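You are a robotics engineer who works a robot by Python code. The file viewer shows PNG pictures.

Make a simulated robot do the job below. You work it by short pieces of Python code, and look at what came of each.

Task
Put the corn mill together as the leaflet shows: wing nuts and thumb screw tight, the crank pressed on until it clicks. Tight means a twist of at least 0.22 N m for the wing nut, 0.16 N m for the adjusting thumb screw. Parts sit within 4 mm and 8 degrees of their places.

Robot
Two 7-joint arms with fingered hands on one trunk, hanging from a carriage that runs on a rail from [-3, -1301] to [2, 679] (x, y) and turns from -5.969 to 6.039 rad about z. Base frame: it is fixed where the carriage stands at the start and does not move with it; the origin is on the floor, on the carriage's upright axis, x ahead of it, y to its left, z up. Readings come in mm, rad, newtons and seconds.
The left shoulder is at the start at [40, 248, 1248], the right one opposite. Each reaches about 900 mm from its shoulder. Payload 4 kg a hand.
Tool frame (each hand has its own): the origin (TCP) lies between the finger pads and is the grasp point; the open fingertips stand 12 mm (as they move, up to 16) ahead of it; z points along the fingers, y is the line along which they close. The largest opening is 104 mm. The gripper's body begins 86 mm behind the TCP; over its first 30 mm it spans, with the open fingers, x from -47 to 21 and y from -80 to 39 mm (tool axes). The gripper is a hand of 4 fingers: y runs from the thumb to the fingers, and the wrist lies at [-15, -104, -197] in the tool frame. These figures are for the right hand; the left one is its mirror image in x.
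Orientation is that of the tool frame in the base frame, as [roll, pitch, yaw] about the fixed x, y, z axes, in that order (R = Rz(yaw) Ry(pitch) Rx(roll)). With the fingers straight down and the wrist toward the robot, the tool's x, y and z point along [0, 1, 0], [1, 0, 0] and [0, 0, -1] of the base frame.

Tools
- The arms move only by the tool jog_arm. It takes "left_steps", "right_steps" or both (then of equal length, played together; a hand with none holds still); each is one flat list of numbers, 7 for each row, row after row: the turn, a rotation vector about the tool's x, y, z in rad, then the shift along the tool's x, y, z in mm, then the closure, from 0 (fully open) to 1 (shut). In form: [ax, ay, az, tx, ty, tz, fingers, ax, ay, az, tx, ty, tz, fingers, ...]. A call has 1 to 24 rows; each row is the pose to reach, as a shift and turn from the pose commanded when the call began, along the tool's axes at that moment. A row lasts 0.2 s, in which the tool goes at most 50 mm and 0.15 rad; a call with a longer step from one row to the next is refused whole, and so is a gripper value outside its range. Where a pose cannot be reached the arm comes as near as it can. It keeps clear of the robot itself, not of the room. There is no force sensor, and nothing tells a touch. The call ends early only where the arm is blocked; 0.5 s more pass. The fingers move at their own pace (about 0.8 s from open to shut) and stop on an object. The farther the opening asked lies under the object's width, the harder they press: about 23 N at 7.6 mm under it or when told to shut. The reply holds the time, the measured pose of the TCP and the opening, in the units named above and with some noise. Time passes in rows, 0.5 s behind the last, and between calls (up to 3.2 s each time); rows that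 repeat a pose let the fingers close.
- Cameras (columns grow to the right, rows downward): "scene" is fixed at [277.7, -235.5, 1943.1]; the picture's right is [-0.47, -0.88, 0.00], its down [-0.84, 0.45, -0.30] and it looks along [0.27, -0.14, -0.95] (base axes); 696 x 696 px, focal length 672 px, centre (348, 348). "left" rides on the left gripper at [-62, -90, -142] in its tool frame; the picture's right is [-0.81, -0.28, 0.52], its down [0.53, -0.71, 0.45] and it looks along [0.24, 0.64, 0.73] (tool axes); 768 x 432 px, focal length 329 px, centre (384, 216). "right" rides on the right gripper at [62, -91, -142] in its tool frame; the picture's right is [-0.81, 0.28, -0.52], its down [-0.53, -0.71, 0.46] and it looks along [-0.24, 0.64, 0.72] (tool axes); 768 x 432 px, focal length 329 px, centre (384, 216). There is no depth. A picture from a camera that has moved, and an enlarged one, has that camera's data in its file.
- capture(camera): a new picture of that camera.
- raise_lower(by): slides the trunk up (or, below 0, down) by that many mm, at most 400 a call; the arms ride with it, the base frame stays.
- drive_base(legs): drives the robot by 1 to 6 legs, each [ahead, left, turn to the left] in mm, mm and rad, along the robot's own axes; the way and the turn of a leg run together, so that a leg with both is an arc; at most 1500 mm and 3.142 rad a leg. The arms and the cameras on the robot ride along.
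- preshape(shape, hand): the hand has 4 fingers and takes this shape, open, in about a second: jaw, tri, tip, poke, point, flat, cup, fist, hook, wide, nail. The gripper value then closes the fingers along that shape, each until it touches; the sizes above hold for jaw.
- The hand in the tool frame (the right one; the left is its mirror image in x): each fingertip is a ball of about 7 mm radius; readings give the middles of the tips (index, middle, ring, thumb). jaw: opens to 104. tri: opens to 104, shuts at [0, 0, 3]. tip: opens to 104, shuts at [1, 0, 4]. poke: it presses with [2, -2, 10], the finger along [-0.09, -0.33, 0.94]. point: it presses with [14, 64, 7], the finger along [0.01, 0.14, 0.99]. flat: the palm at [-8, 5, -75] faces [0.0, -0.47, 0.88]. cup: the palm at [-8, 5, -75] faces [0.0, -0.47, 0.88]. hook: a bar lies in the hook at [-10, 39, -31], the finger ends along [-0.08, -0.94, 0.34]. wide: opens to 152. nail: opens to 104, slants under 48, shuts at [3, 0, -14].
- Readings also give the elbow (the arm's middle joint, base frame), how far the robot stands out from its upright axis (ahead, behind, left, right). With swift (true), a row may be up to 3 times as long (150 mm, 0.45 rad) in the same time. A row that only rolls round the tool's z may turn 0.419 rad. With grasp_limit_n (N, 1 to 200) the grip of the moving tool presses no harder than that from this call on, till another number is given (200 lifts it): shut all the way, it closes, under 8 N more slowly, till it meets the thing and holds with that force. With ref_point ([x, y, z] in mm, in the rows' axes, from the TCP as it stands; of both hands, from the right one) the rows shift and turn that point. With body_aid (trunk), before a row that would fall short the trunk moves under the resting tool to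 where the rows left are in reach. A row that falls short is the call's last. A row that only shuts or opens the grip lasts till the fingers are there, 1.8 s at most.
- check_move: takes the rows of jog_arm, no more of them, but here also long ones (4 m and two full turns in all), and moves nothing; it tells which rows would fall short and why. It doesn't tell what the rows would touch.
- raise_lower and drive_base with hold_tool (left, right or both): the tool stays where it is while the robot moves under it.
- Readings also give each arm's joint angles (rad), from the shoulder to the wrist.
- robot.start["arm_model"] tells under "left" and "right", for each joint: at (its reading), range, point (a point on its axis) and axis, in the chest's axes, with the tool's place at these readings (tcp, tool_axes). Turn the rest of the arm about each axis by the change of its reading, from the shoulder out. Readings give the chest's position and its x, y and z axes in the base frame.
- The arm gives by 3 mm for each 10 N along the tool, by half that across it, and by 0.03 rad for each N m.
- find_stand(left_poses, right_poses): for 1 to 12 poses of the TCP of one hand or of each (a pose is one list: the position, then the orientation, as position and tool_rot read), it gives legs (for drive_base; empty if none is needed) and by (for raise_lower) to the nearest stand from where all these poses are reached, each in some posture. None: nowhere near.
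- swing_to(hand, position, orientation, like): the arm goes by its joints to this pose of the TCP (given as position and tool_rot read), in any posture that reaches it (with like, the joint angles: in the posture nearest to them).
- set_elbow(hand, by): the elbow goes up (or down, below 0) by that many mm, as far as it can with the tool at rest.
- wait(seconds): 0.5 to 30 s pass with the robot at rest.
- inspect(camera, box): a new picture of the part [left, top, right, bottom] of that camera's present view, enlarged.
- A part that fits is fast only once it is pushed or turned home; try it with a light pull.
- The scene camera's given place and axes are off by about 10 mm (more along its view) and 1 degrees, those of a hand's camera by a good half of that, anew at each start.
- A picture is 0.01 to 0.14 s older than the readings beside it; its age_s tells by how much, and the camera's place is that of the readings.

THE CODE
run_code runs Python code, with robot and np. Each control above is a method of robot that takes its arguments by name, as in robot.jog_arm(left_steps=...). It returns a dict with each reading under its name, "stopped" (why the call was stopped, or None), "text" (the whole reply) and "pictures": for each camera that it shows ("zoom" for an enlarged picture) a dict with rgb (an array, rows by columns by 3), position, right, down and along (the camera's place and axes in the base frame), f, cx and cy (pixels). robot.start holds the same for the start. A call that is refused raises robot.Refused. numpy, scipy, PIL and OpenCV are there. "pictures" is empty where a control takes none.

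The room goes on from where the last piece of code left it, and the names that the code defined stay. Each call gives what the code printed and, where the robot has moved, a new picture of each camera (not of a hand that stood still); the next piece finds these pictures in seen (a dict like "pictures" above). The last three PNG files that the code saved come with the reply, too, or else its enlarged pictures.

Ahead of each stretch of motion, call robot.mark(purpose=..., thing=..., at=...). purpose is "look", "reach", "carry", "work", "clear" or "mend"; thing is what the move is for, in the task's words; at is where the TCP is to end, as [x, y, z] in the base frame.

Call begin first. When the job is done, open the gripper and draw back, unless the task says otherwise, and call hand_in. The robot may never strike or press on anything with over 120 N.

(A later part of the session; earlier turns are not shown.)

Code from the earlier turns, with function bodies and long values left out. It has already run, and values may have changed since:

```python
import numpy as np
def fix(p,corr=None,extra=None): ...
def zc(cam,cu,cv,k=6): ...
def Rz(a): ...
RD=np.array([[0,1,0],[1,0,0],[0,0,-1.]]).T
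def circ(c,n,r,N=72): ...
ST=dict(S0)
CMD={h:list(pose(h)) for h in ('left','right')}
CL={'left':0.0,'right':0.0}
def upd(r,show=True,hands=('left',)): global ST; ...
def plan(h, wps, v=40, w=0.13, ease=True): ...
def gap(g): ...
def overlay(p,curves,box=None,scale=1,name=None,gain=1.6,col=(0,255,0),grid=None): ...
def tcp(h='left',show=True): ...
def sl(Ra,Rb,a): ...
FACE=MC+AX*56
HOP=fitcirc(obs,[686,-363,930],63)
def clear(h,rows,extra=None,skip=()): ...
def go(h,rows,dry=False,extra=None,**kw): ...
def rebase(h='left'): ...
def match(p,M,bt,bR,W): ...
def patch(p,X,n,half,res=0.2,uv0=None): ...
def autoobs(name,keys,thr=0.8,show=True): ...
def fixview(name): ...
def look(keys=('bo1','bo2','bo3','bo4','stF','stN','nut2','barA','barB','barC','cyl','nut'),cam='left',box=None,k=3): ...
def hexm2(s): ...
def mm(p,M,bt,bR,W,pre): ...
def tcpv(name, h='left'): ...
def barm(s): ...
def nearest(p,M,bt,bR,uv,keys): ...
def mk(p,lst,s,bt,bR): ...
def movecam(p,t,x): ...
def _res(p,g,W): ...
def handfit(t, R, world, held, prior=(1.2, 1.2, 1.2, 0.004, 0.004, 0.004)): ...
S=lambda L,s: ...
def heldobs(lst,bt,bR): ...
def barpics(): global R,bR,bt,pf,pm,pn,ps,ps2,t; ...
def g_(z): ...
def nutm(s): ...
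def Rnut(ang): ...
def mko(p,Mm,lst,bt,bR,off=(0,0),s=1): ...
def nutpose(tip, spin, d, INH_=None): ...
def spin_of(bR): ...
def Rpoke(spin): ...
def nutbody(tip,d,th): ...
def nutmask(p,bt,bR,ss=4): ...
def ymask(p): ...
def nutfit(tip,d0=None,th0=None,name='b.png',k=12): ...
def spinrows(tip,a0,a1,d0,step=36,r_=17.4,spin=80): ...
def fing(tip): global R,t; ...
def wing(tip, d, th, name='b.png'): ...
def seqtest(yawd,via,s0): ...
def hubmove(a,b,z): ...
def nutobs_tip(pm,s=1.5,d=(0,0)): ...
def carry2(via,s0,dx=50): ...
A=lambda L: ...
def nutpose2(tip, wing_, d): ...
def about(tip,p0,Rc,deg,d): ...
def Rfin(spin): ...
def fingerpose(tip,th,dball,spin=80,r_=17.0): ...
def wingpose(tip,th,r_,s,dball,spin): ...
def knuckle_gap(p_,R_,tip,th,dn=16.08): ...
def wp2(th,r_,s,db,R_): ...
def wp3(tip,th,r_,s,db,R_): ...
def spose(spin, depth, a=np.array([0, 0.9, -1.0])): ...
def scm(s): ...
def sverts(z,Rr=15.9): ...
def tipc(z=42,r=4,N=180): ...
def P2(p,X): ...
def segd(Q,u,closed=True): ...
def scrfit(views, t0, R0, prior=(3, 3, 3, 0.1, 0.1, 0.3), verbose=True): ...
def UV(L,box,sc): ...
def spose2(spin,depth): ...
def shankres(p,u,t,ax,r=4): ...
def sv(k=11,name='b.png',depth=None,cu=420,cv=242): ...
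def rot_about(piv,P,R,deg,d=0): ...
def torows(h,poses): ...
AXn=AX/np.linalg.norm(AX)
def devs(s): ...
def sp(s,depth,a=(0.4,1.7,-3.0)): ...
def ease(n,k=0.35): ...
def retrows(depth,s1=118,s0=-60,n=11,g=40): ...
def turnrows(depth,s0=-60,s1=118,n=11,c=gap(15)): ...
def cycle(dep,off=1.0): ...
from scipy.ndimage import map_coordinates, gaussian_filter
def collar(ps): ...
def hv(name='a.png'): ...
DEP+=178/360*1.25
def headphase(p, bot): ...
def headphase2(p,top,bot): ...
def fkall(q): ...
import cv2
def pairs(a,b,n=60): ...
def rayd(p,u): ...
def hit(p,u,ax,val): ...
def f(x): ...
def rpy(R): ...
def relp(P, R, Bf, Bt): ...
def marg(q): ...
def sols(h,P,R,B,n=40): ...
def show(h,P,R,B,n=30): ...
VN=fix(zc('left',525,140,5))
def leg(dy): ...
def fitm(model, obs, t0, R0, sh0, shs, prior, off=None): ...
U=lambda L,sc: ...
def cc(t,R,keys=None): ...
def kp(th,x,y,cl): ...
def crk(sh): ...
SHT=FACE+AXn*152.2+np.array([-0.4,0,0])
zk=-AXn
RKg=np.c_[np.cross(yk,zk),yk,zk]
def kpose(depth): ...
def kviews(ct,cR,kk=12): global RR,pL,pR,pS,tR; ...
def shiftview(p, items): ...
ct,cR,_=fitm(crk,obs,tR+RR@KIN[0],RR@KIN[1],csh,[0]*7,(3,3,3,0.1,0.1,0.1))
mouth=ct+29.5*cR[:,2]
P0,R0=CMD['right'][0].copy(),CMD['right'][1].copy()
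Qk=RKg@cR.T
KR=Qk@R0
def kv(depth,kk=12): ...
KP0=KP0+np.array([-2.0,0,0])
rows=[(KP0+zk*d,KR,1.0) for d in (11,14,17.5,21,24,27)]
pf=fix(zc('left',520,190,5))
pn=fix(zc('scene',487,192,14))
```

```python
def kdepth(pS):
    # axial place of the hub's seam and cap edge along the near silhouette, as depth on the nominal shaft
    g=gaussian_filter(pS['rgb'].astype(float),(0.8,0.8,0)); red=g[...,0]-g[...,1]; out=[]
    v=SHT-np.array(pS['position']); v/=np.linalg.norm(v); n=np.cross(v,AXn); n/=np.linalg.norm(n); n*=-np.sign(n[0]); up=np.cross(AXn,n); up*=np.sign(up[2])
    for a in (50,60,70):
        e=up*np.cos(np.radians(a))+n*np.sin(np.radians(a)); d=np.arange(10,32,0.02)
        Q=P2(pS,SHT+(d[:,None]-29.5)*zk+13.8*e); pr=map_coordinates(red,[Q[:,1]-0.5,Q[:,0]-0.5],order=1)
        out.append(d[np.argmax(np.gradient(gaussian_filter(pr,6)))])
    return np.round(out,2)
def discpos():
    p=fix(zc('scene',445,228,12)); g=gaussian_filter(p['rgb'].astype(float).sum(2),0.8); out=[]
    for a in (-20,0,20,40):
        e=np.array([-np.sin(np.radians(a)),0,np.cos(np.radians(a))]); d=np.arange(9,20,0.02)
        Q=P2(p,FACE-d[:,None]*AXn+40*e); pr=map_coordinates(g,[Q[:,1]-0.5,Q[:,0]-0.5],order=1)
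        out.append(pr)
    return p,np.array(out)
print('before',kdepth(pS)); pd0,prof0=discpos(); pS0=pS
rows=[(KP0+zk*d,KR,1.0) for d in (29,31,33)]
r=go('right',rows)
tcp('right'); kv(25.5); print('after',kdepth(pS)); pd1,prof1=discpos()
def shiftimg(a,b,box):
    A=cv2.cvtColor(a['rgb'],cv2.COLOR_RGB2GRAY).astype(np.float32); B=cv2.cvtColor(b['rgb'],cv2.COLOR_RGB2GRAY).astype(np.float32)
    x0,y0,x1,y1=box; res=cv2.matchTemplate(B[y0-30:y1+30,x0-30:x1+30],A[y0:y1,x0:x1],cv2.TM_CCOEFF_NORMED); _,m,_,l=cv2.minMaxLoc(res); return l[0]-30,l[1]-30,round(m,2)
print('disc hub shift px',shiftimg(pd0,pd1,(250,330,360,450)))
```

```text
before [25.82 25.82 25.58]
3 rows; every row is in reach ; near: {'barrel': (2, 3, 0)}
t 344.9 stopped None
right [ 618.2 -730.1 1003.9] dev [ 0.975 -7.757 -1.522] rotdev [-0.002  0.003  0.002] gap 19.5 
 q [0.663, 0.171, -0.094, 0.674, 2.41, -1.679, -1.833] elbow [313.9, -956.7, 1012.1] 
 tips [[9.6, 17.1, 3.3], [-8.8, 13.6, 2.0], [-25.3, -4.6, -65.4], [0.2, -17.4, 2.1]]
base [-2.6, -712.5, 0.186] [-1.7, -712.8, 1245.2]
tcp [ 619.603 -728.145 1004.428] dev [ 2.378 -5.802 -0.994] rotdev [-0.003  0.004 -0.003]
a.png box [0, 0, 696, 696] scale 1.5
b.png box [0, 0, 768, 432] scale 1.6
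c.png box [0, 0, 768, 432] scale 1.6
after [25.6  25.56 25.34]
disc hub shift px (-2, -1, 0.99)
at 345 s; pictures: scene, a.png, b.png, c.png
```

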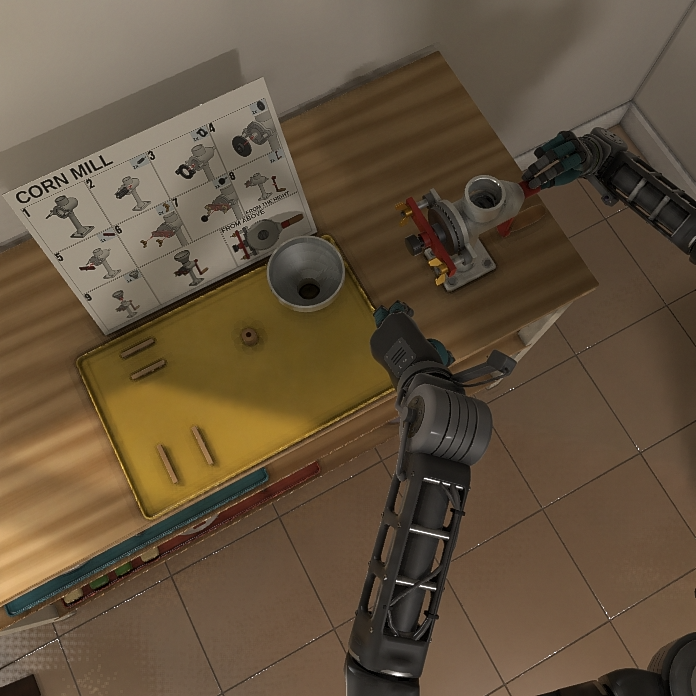

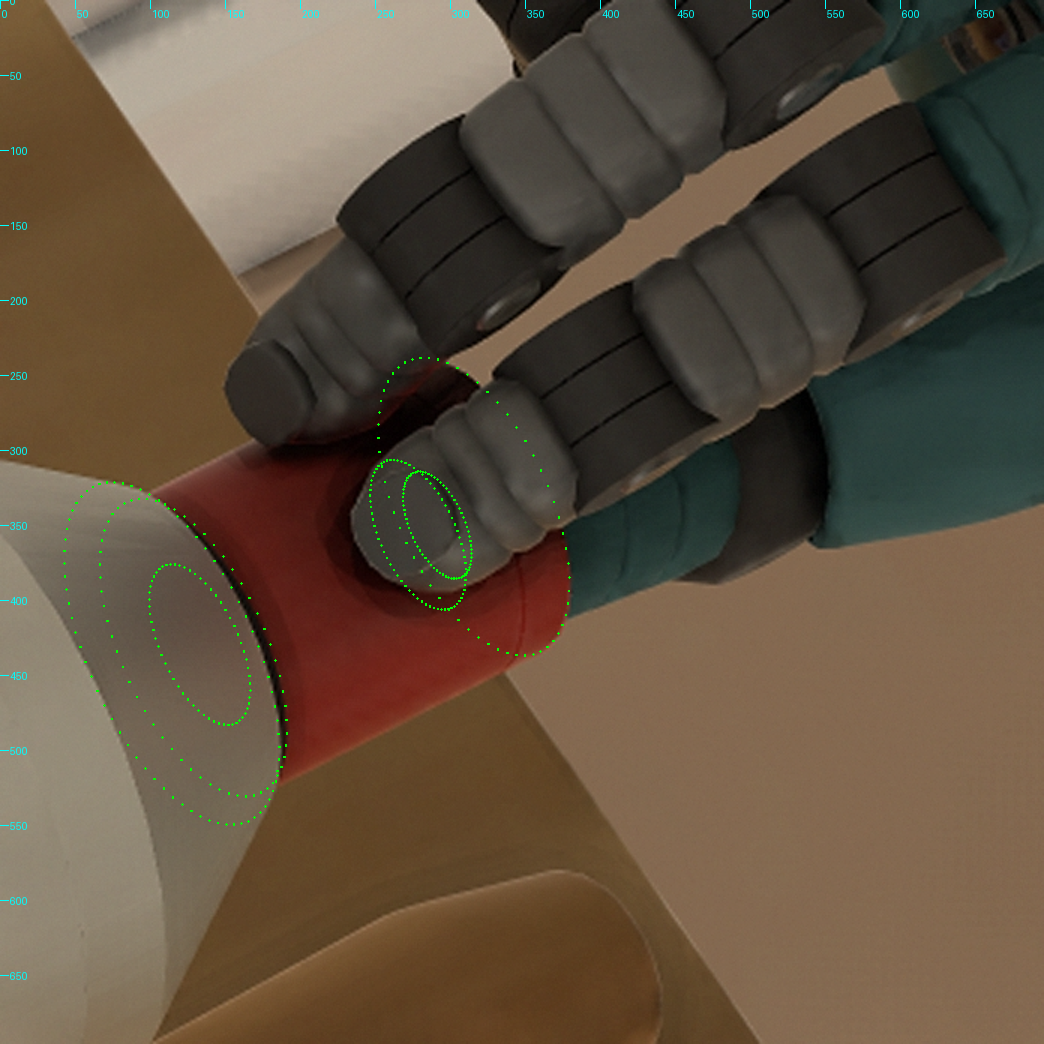

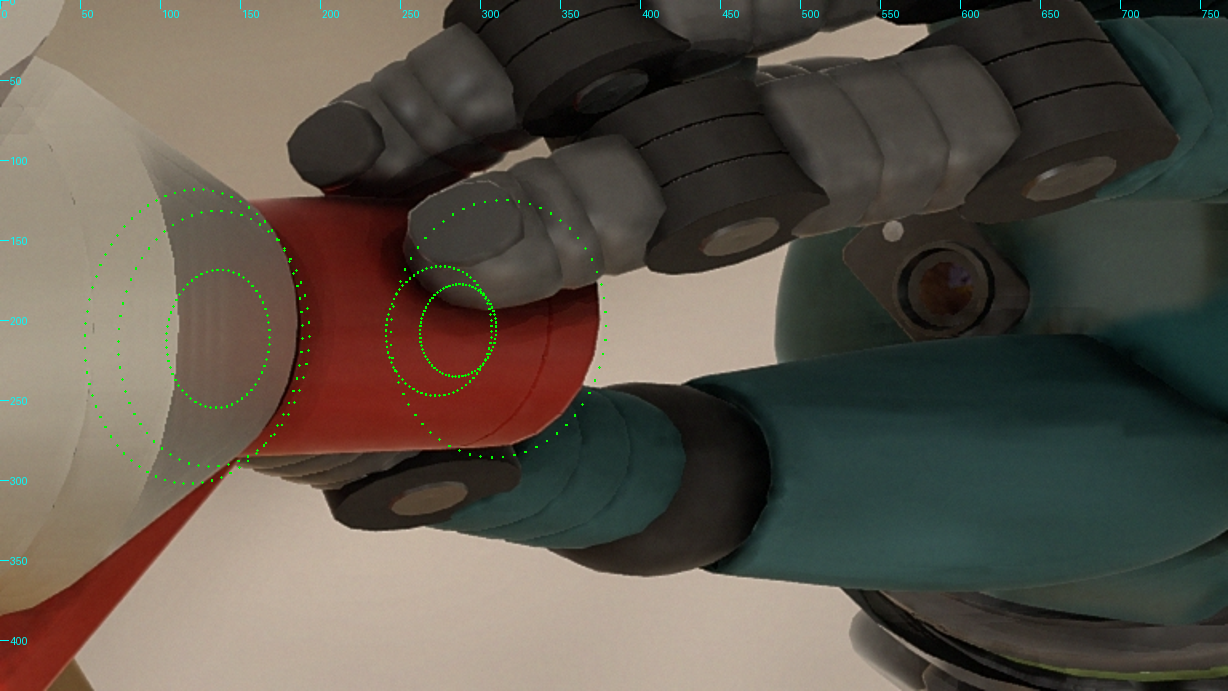

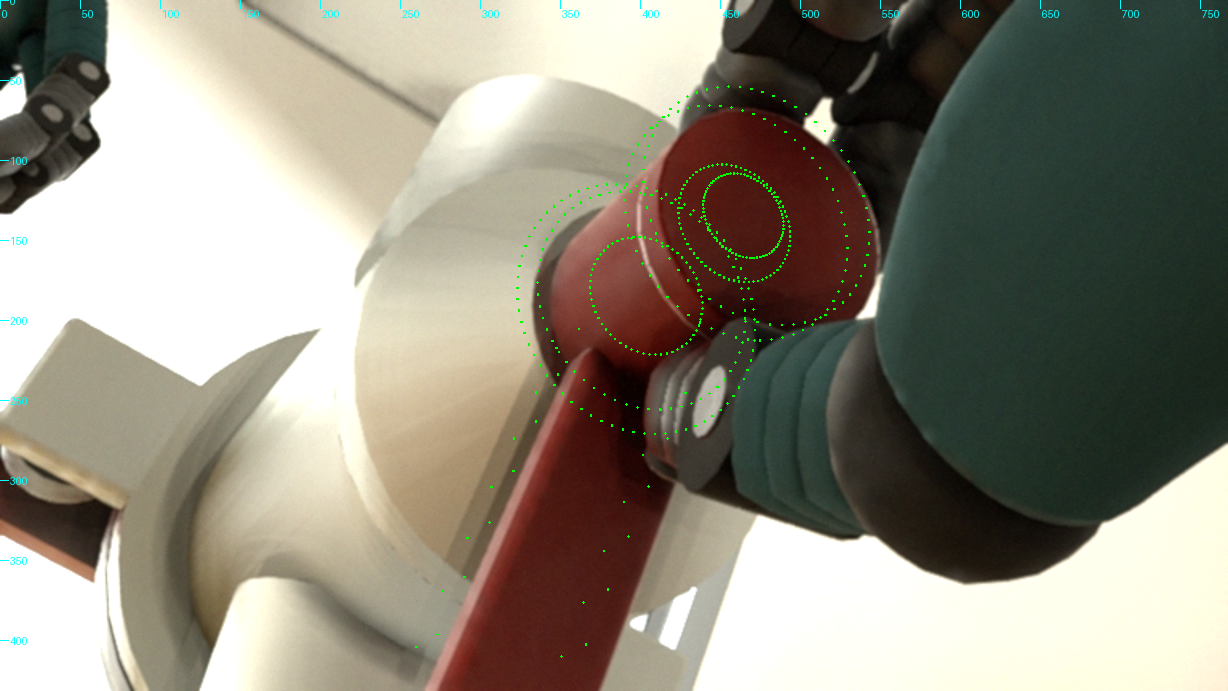

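```python
rows=[(KP0+zk*d,KR,1.0) for d in (29,25,21,18,17)]
r=go('right',rows)
tcp('right'); kv(24); print('pulled',kdepth(pS)); pd2,prof2=discpos()
print('disc hub shift px',shiftimg(pd0,pd2,(250,330,360,450)))
```

```text
5 rows; every row is in reach ; near: {'barrel': (6, 1, 0)}
t 346.1 stopped None
right [ 617.5 -732.1 1004.2] dev [ 0.322  6.242 -1.222] rotdev [-0.001  0.003  0.004] gap 18.6 
 q [0.663, 0.197, -0.14, 0.677, 2.459, -1.679, -1.836] elbow [312.6, -963.4, 1012.8] 
 tips [[8.8, 18.1, 4.0], [-9.3, 13.4, 2.6], [-25.3, -4.6, -65.4], [-0.9, -15.4, 1.8]]
base [-2.6, -712.2, 0.188] [-2.6, -710.1, 1243.3]
tcp [ 616.814 -733.664 1003.912] dev [-0.364  4.678 -1.51 ] rotdev [-0.     0.002  0.004]
a.png box [0, 0, 696, 696] scale 1.5
b.png box [0, 0, 768, 432] scale 1.6
c.png box [0, 0, 768, 432] scale 1.6
pulled [24.16 24.02 23.9 ]
disc hub shift px (8, -6, 0.98)
at 346 s; pictures: scene, right, left, a.png, b.png, c.png
```

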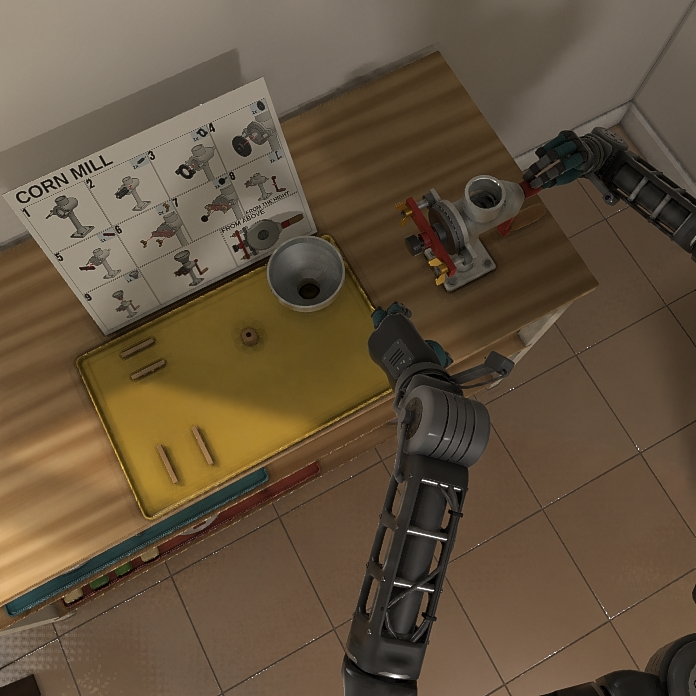

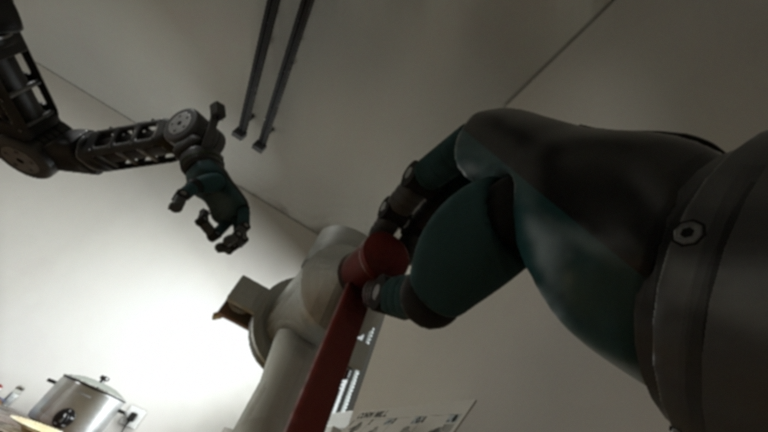

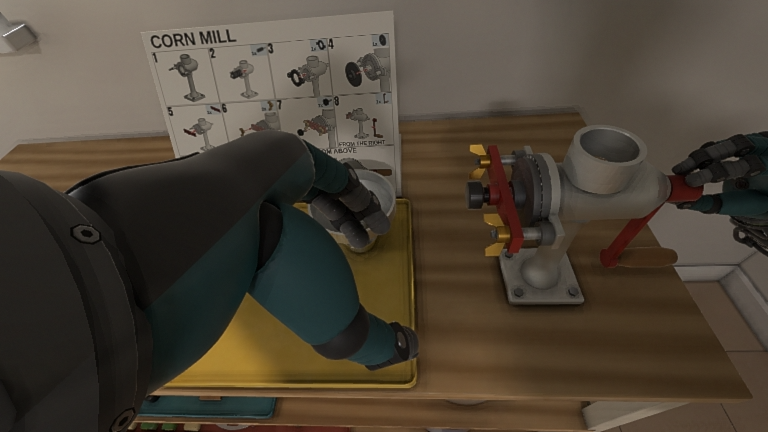

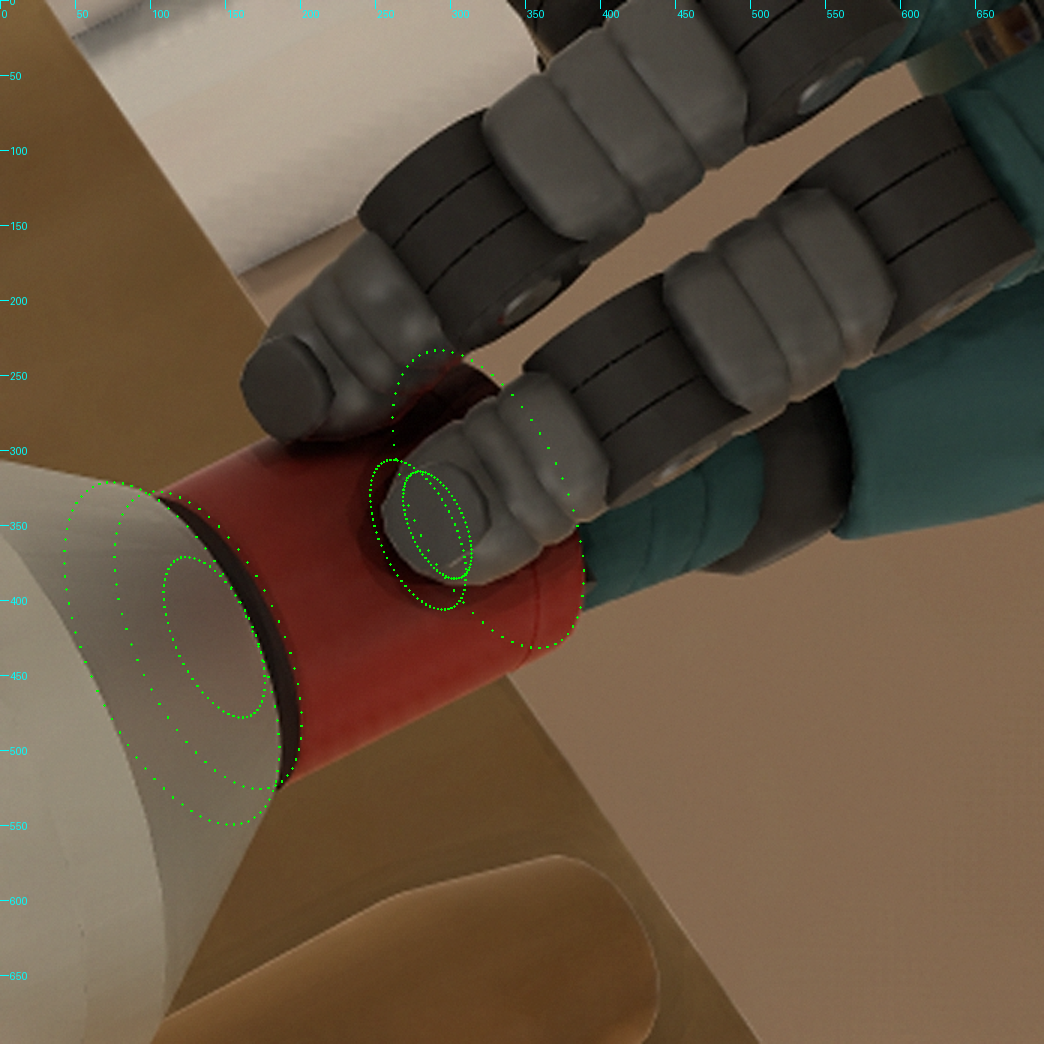

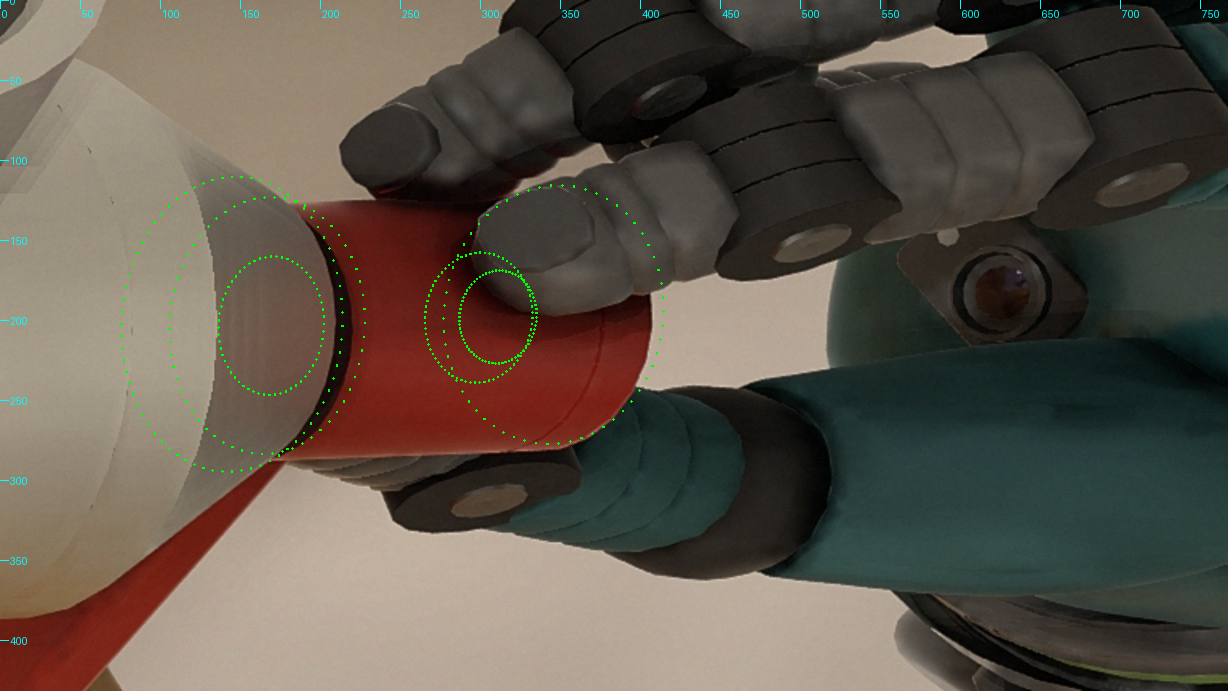

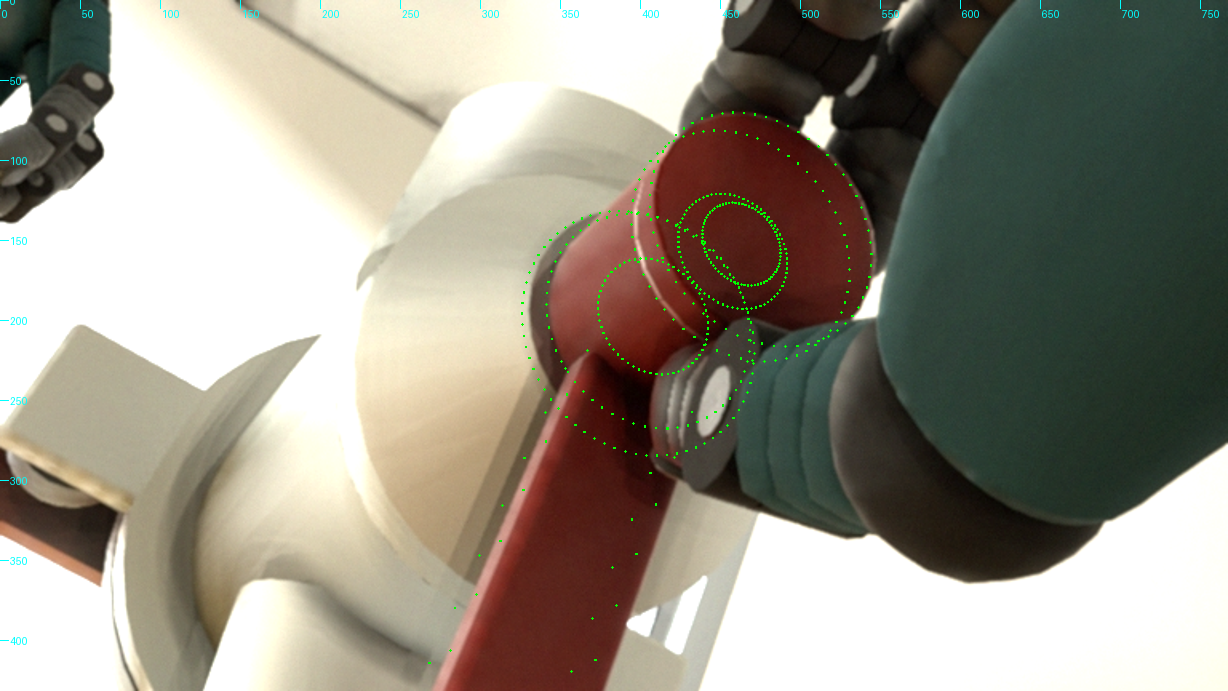

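```python
Pend=np.array([500,-850,1050.])
robot.mark(purpose='clear',thing='crank',at=[float(x) for x in Pend])
rows=[(KP0+zk*22,KR,gap(32)),(KP0+zk*20,KR,gap(46)),(KP0+zk*12,KR,gap(52))]
CM=[CMD['right'][0].copy(),CMD['right'][1].copy()]
CMD['right']=[rows[-1][0],KR]; cl=CL['right']; CL['right']=gap(52)
more=plan('right',[(KP0+zk*(-25),KR,gap(60)),(KP0+zk*(-60)+[-30,0,15],KR,gap(80)),(Pend,KR,0.0)],v=32)
CMD['right']=CM; CL['right']=cl
r=go('right',rows+more)
pk1=fix(zc('scene',525,203,8)); overlay(pk1,cc(SHT+zk*(24-29.5),RKg),box=[0,0,696,696],scale=1.4,name='a.png')
pS=fix(zc('scene',538,185,12)); print(kdepth(pS))
pl1=fix(zc('left',655,215,3.6)); overlay(pl1,cc(SHT+zk*(24-29.5),RKg),box=[0,0,768,432],scale=1.5,name='b.png')
```

```text
10 rows; every row is in reach ; near: {'barrel': (18, 1, 0)}
t 348.5 stopped None
right [ 500.1 -851.7 1049.7] dev [ 0.1 -1.7 -0.3] rotdev [-0.003  0.001  0.004] gap 95.5 
 q [0.133, 0.358, 0.131, 1.461, 2.552, -1.566, -1.534] elbow [175.9, -1046.2, 949.6] 
 tips [[8.0, 59.4, 1.8], [-9.0, 58.7, 3.3], [-25.4, -6.3, -55.8], [-0.4, -59.8, 1.2]]
base [-2.6, -712.4, 0.188] [-1.1, -712.0, 1244.5]
a.png box [0, 0, 696, 696] scale 1.4
[24.38 24.14 24.08]
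b.png box [0, 0, 768, 432] scale 1.5
at 350 s; pictures: scene, right, a.png, b.png
```

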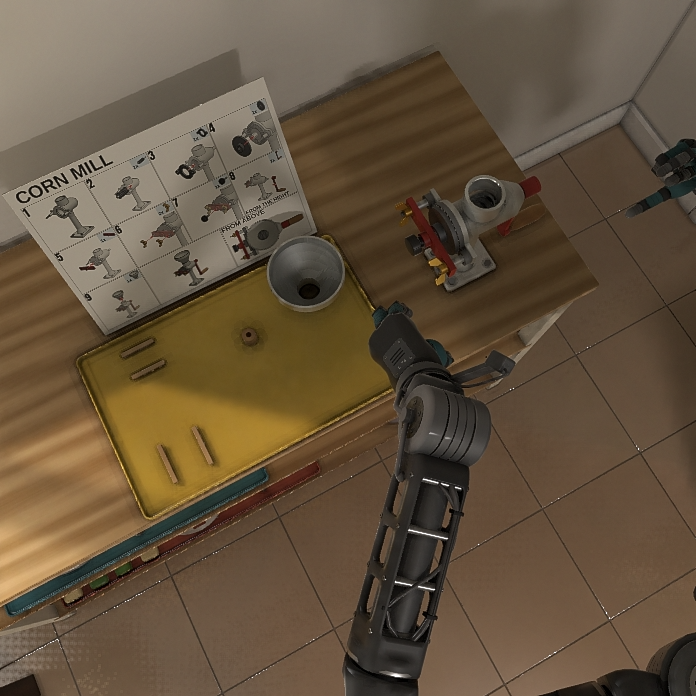

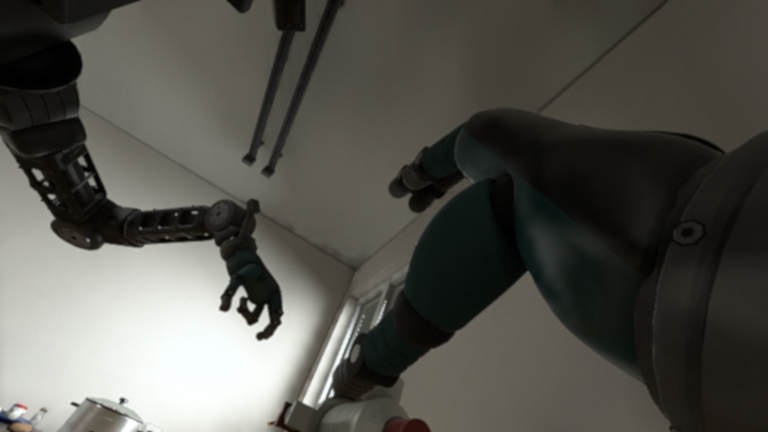

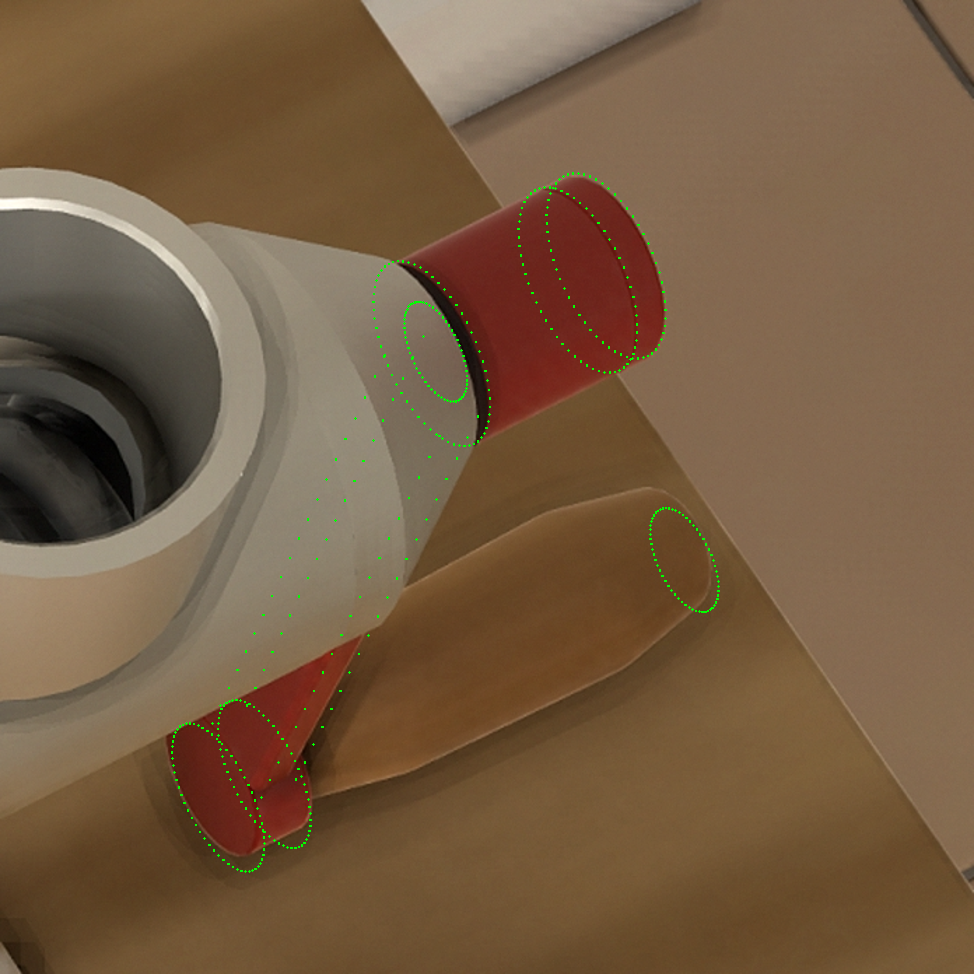

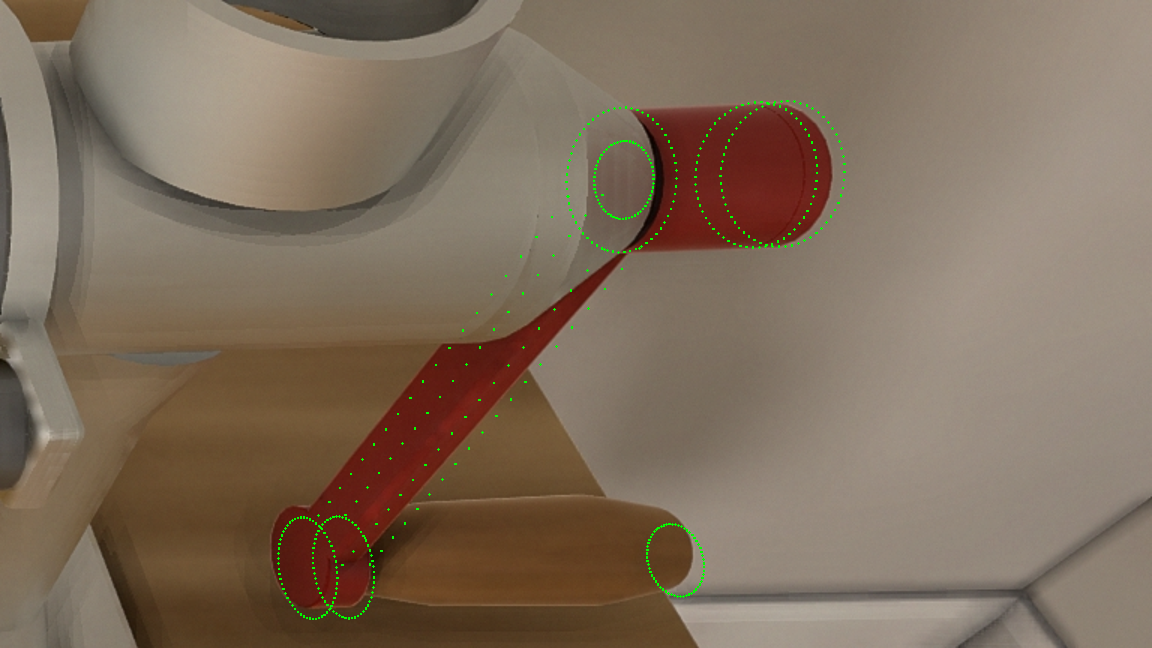

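```python
HC=np.array(HOP[0],float); print(HOP)
robot.mark(purpose='reach',thing='hopper',at=[float(HC[0]),float(HC[1]),915.0])
r=robot.preshape(shape='wide',hand='left'); upd(r); CL['left']=0
rebase('left')
def hopm(sh):
    Ro,Ri,hb,Rs,hs,H=sh
    return dict(ro=circ([0,0,0],[0,0,1],Ro,180),ri=circ([0,0,0],[0,0,1],Ri,180),band=circ([0,0,-hb],[0,0,1],Ro,180),sp=circ([0,0,-H+hs],[0,0,1],Rs,120),sb=circ([0,0,-H],[0,0,1],Rs,120),si=circ([0,0,-H+hs],[0,0,1],20.5,120))
hsh=[63.7,60.5,14,24,24,105.8]
def hc(t,R=np.eye(3),keys=None):
    M=hopm(hsh); return [t+M[k][::2]@R.T for k in (keys or M)]
pH=fix(zc('scene',306,276,7)); overlay(pH,hc(HC),box=[0,0,696,696],scale=1.5,name='a.png',grid=50)
pHl=fix(zc('left',362,212,4)); overlay(pHl,hc(HC),box=[0,0,768,432],scale=1.6,name='b.png',grid=50,gain=2)
NKT=FACE+AXn*50+np.array([0,0,61.])
pN=fix(zc('scene',485,194,12)); overlay(pN,[circ(NKT,[0,0,1],31,90),circ(NKT,[0,0,1],26.5,90),circ(NKT-[0,0,1.5],[0,0,1],25,90)],box=[0,0,696,696],scale=1.4,name='c.png',grid=50)
```

```text
(array([ 684.788, -363.488,  929.378]), np.float64(63.49530280605168), array([0., 0., 1.]), np.float64(1.842569740263753))
t 351.5 stopped None
left [ 456.1 -432.4 1109.6] dev [ 1.615 -0.355 -1.82 ] rotdev [-0.001 -0.001 -0.   ] gap 147.8 
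 q [1.274, 1.248, -1.143, 2.229, 1.192, -1.073, 1.304] elbow [59.4, -143.1, 1219.2] 
 tips [[-6.5, 81.0, -13.7], [10.9, 80.6, -10.4], [28.2, 77.2, -13.2], [0.7, -81.9, -13.0]]
base [-2.6, -712.4, 0.188] [-1.2, -712.0, 1244.5]
a.png box [0, 0, 696, 696] scale 1.5
b.png box [0, 0, 768, 432] scale 1.6
c.png box [0, 0, 696, 696] scale 1.4
at 354 s; pictures: scene, left, a.png, b.png, c.png
```

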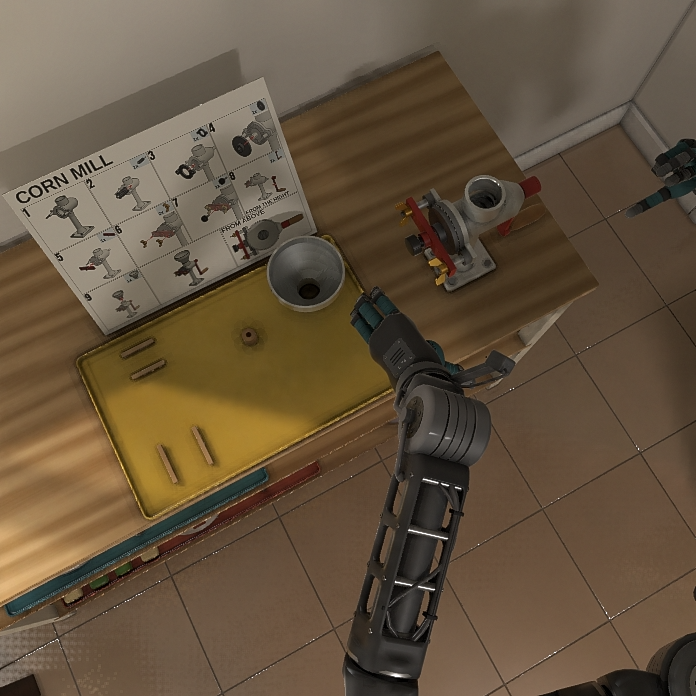

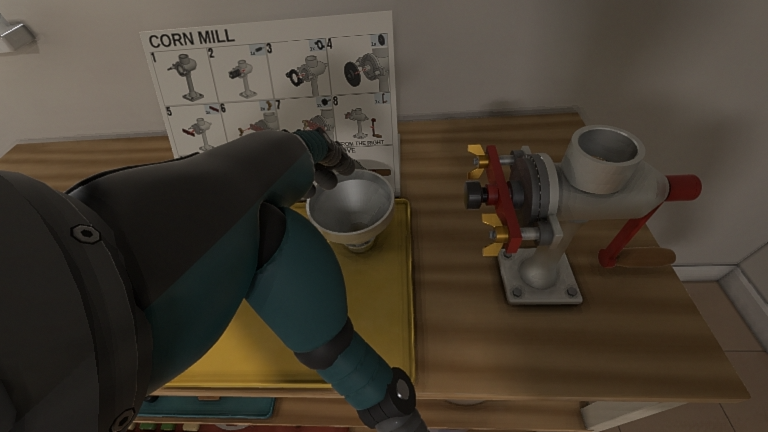

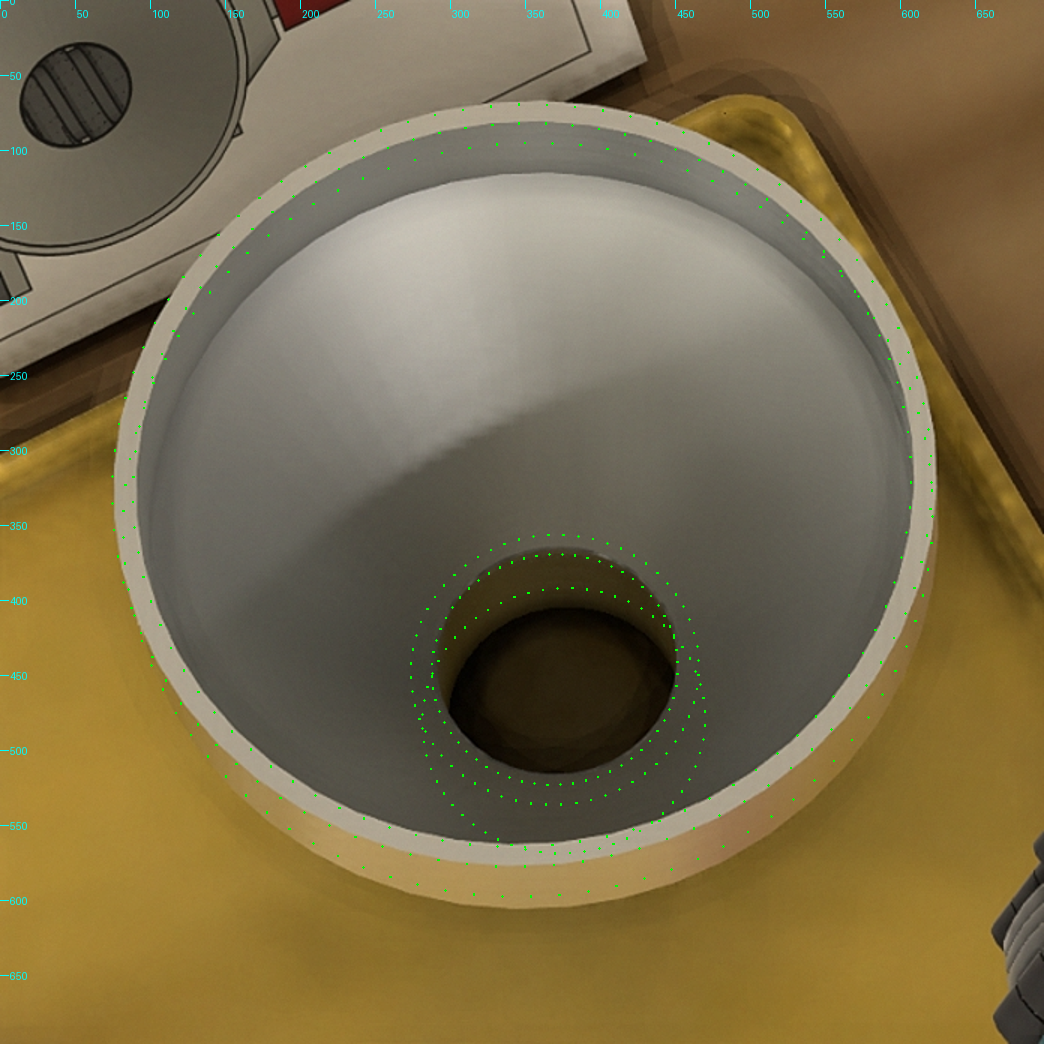

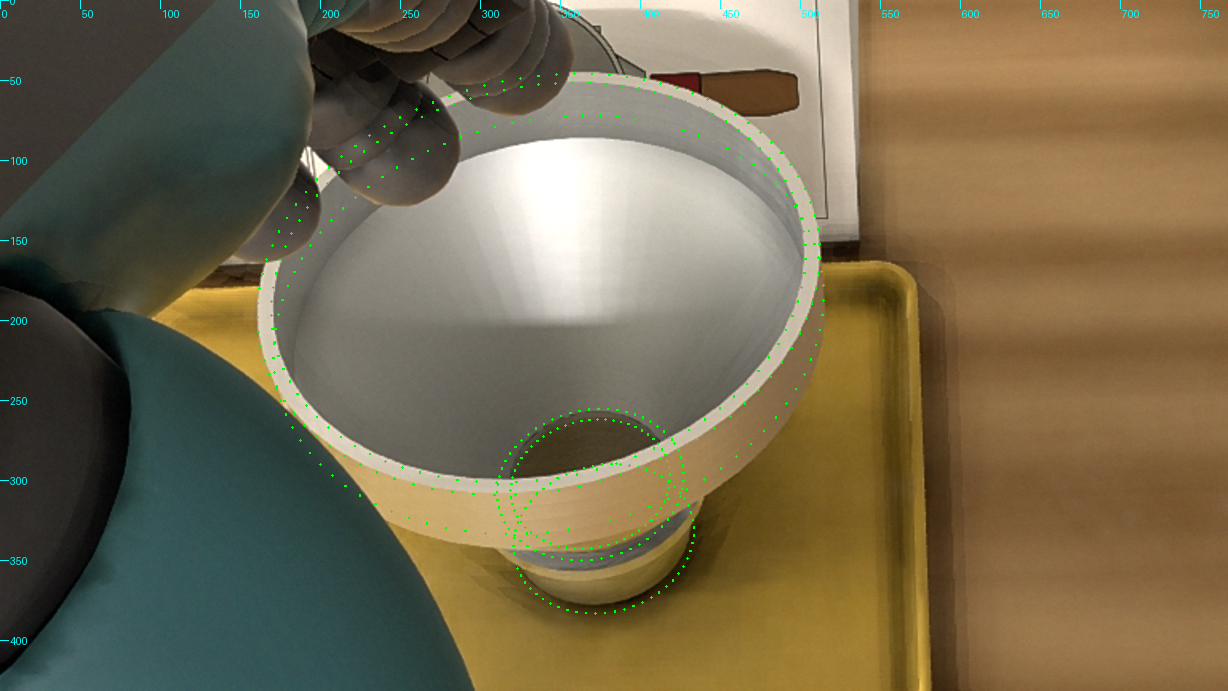

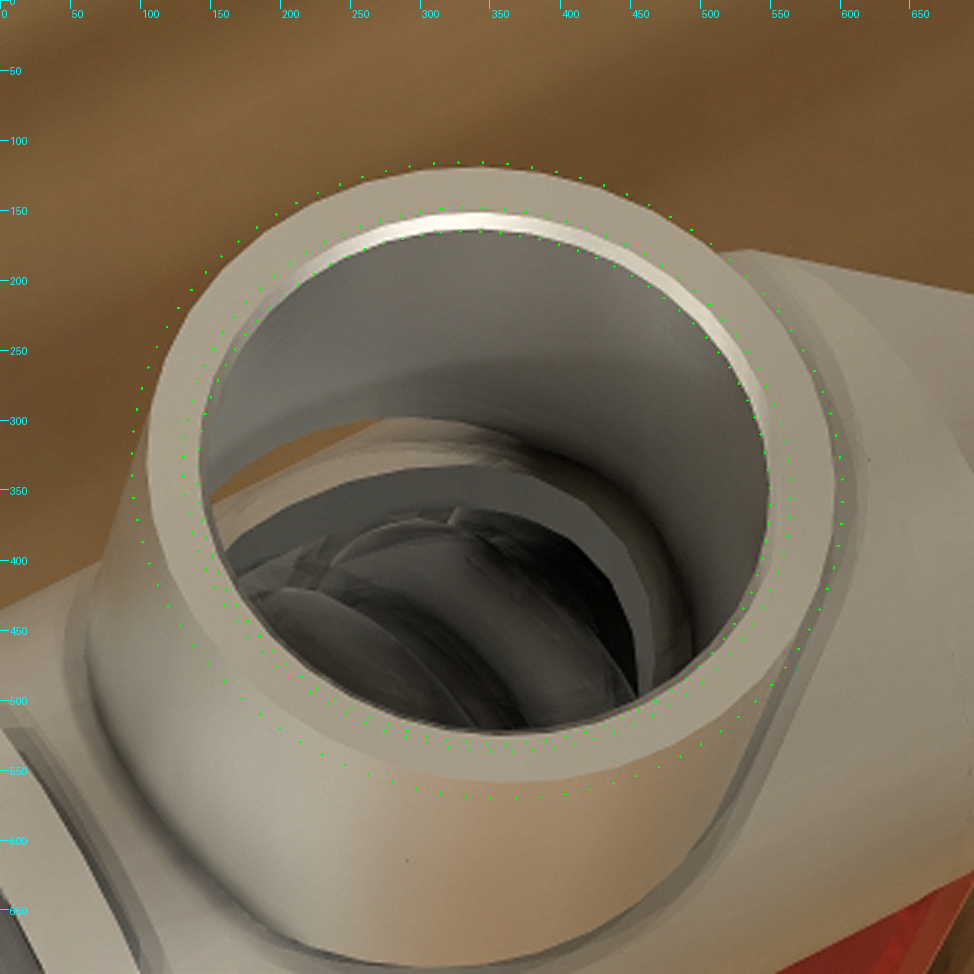

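```python
pNl=fix(zc('left',606,160,6))
def ringm(sh): return dict(o=circ([0,0,0],[0,0,1],sh[0],180),i=circ([0,0,-1.2],[0,0,1],sh[1],180))
obs=[(pN,'o',U([(148,460),(165,350),(260,228),(370,178),(480,167),(600,188),(700,242),(790,345),(835,490),(810,610),(730,712),(620,768),(510,782),(380,762),(250,690),(175,580)],1.4),1.5),
(pN,'i',U([(480,230),(380,240),(290,292),(600,258),(690,315),(750,395),(768,500)],1.4),1.5),
(VN,'o',U([(233,172),(255,120),(300,95),(375,82),(450,92),(520,125),(558,190),(535,238),(480,260),(415,268),(330,256),(265,220)],1),4)]
NKT,_,nsh=fitm(ringm,obs,NKT,np.eye(3),[30,24.3],[2,2],(0.7,0.7,3,0.001,0.001,0.001)); print(NKT,nsh)
obs=[(pH,'ro',U([(114,495),(150,335),(290,175),(530,101),(760,165),(900,320),(936,480),(880,680),(720,820),(520,865),(300,806),(160,660)],1.5),1),
(pH,'ri',U([(137,495),(530,121),(913,490),(520,843)],1.5),1),(pH,'band',U([(530,908),(380,882),(690,878),(830,785)],1.5),1),
(pHl,'ro',U([(258,310),(600,72),(820,240),(500,493),(760,130),(300,430),(700,432)],1.6),3),(pHl,'band',U([(540,549),(420,532),(700,497),(790,405)],1.6),3),(pHl,'sb',U([(595,605),(540,588),(660,583),(690,540)],1.6),3)]
HC,_,hsh=fitm(hopm,obs,HC,np.eye(3),hsh,[1,1,5,2,0,0],(1.5,1.5,0.5,0.001,0.001,0.001)); print(HC,hsh)
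overlay(pNl,[circ(NKT,[0,0,1],nsh[0],90)],box=[0,0,768,432],scale=1.3,name='a.png')
Bn=(ST['robot x, y, heading'][1],ST['robot x, y, heading'][2],1244.5)
for yw in (10,0,-15):
    print('yaw',yw); show('left',HC+[0,0,-16],Rz(np.radians(yw))@RD,Bn,14)
for yw in (0,-20,-35):
    print('neck yaw',yw); show('left',NKT+[0,0,105],Rz(np.radians(yw))@RD,Bn,14)
```

```text
d [-0.23  0.26  1.52] rot [ 0.01 -0.    0.  ] sd [0.223 0.269 0.544 0.001 0.001 0.001] rms 1.03
[ 613.331 -633.605 1067.492] [30.077 24.587]
d [-0.19 -0.64  0.54] rot [ 0.01 -0.01 -0.  ] sd [0.252 0.115 0.578 0.001 0.001 0.001] rms 0.94
[ 684.599 -364.123  929.917] [ 63.906  60.336  19.816  22.36   24.    105.8  ]
a.png box [0, 0, 768, 432] scale 1.3
yaw 10
    [ 0.78 -0.04  0.01  1.1  -0.03 -1.23 -0.  ] m 0.36 el [ 240. -427. 1034.]
    [ 1.17  0.52 -1.25  1.1   0.84 -0.97  0.64] m 0.92 el [ 240. -276. 1139.]
    [ 1.58  0.5  -2.    1.1  -1.87  0.69 -2.28] m 0.56 el [ 261. -276. 1234.]
    [ 0.82 -0.28  0.39  1.1   2.8   1.19  2.91] m 0.06 el [ 254. -490. 1051.]
yaw 0
    [ 1.07  0.49 -1.01  1.07  0.85 -0.99  0.32] m 0.89 el [ 233. -284. 1114.]
    [ 1.72  0.43 -2.32  1.07 -1.44  0.46 -2.59] m 0.25 el [ 270. -291. 1269.]
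yaw -15
    [ 1.23  0.54 -1.32  0.98  1.31 -0.83 -0.04] m 0.94 el [ 241. -270. 1154.]
    [ 0.85  0.13 -0.15  0.99 -2.69  1.22  2.73] m 0.17 el [ 243. -376. 1054.]
neck yaw 0
    [ 1.78  0.27 -1.51  1.42  1.22 -1.35  1.  ] m 0.65 el [ 291. -347. 1313.]
neck yaw -20
    [ 1.9   0.32 -1.69  1.41  1.53 -1.07  0.62] m 0.73 el [ 275. -332. 1345.]
neck yaw -35
    [ 1.39  0.21 -0.94  1.35  1.11 -1.45  0.17] m 0.55 el [ 300. -358. 1204.]
    [ 1.45  0.25 -1.04  1.35 -1.94  1.39 -2.95] m 0.06 el [ 298. -347. 1222.]
at 356 s; pictures: a.png
```

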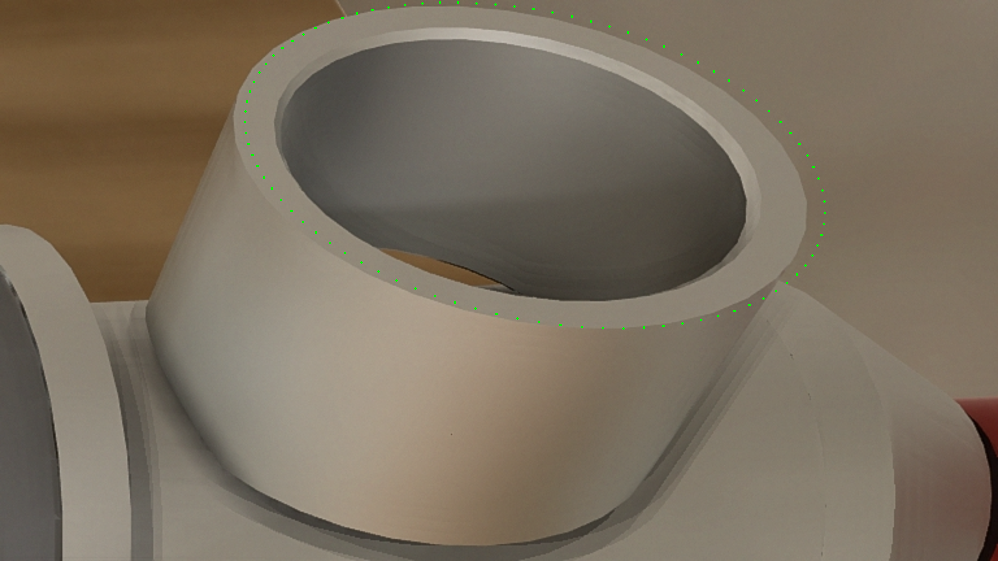

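```python
NKT=np.array([613.4,-633.7,1067.3]); HC=np.array([684.6,-364.0,929.7])
Rh=Rz(np.radians(0))@RD
Gh=HC-Rh@np.array([5.8,0,-16.0])
robot.mark(purpose='reach',thing='hopper',at=[float(x) for x in Gh])
P0,R0=CMD['left'][0].copy(),CMD['left'][1].copy()
wps=[(np.array([610,-385,1040.]),sl(R0,Rh,0.7),0.0),(Gh+[-5,0,55],Rh,0.0),(Gh+[0,0,16],Rh,0.0)]
rows=plan('left',wps,v=36)
r=go('left',rows)
t,R=tcp('left')
raw=robot.capture(camera='left')['pictures']['left']|{'cam':'left'}; pl1=fix(raw); overlay(pl1,hc(HC,keys=['ro','ri','band']),box=[100,50,650,432],scale=2.2,name='a.png',gain=2)
pH=fix(zc('scene',306,276,4.5)); overlay(pH,hc(HC,keys=['ro']),box=[0,0,696,696],scale=1.3,name='b.png')
```

```text
10 rows; every row is in reach ; near: {'hopper': (-11, 10, 0)}
t 359.3 stopped None
left [ 684.4 -370.9  928.5] dev [-0.2 -1.1 -1.2] rotdev [ 0.001 -0.003  0.002] gap 151.2 
 q [1.257, 0.541, -1.353, 1.093, 1.045, -0.89, 0.445] elbow [238.4, -268.9, 1161.2] 
 tips [[-6.6, 82.9, -14.6], [11.4, 83.0, -12.8], [27.1, 84.1, -17.0], [-0.1, -83.5, -16.0]]
base [-2.6, -712.4, 0.188] [-2.0, -710.3, 1245.7]
tcp [ 684.817 -371.277  929.333] dev [ 0.217 -1.477 -0.367] rotdev [-0.001 -0.004  0.001]
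a.png box [100, 50, 650, 432] scale 2.2
b.png box [0, 0, 696, 696] scale 1.3
at 361 s; pictures: scene, left, a.png, b.png
```

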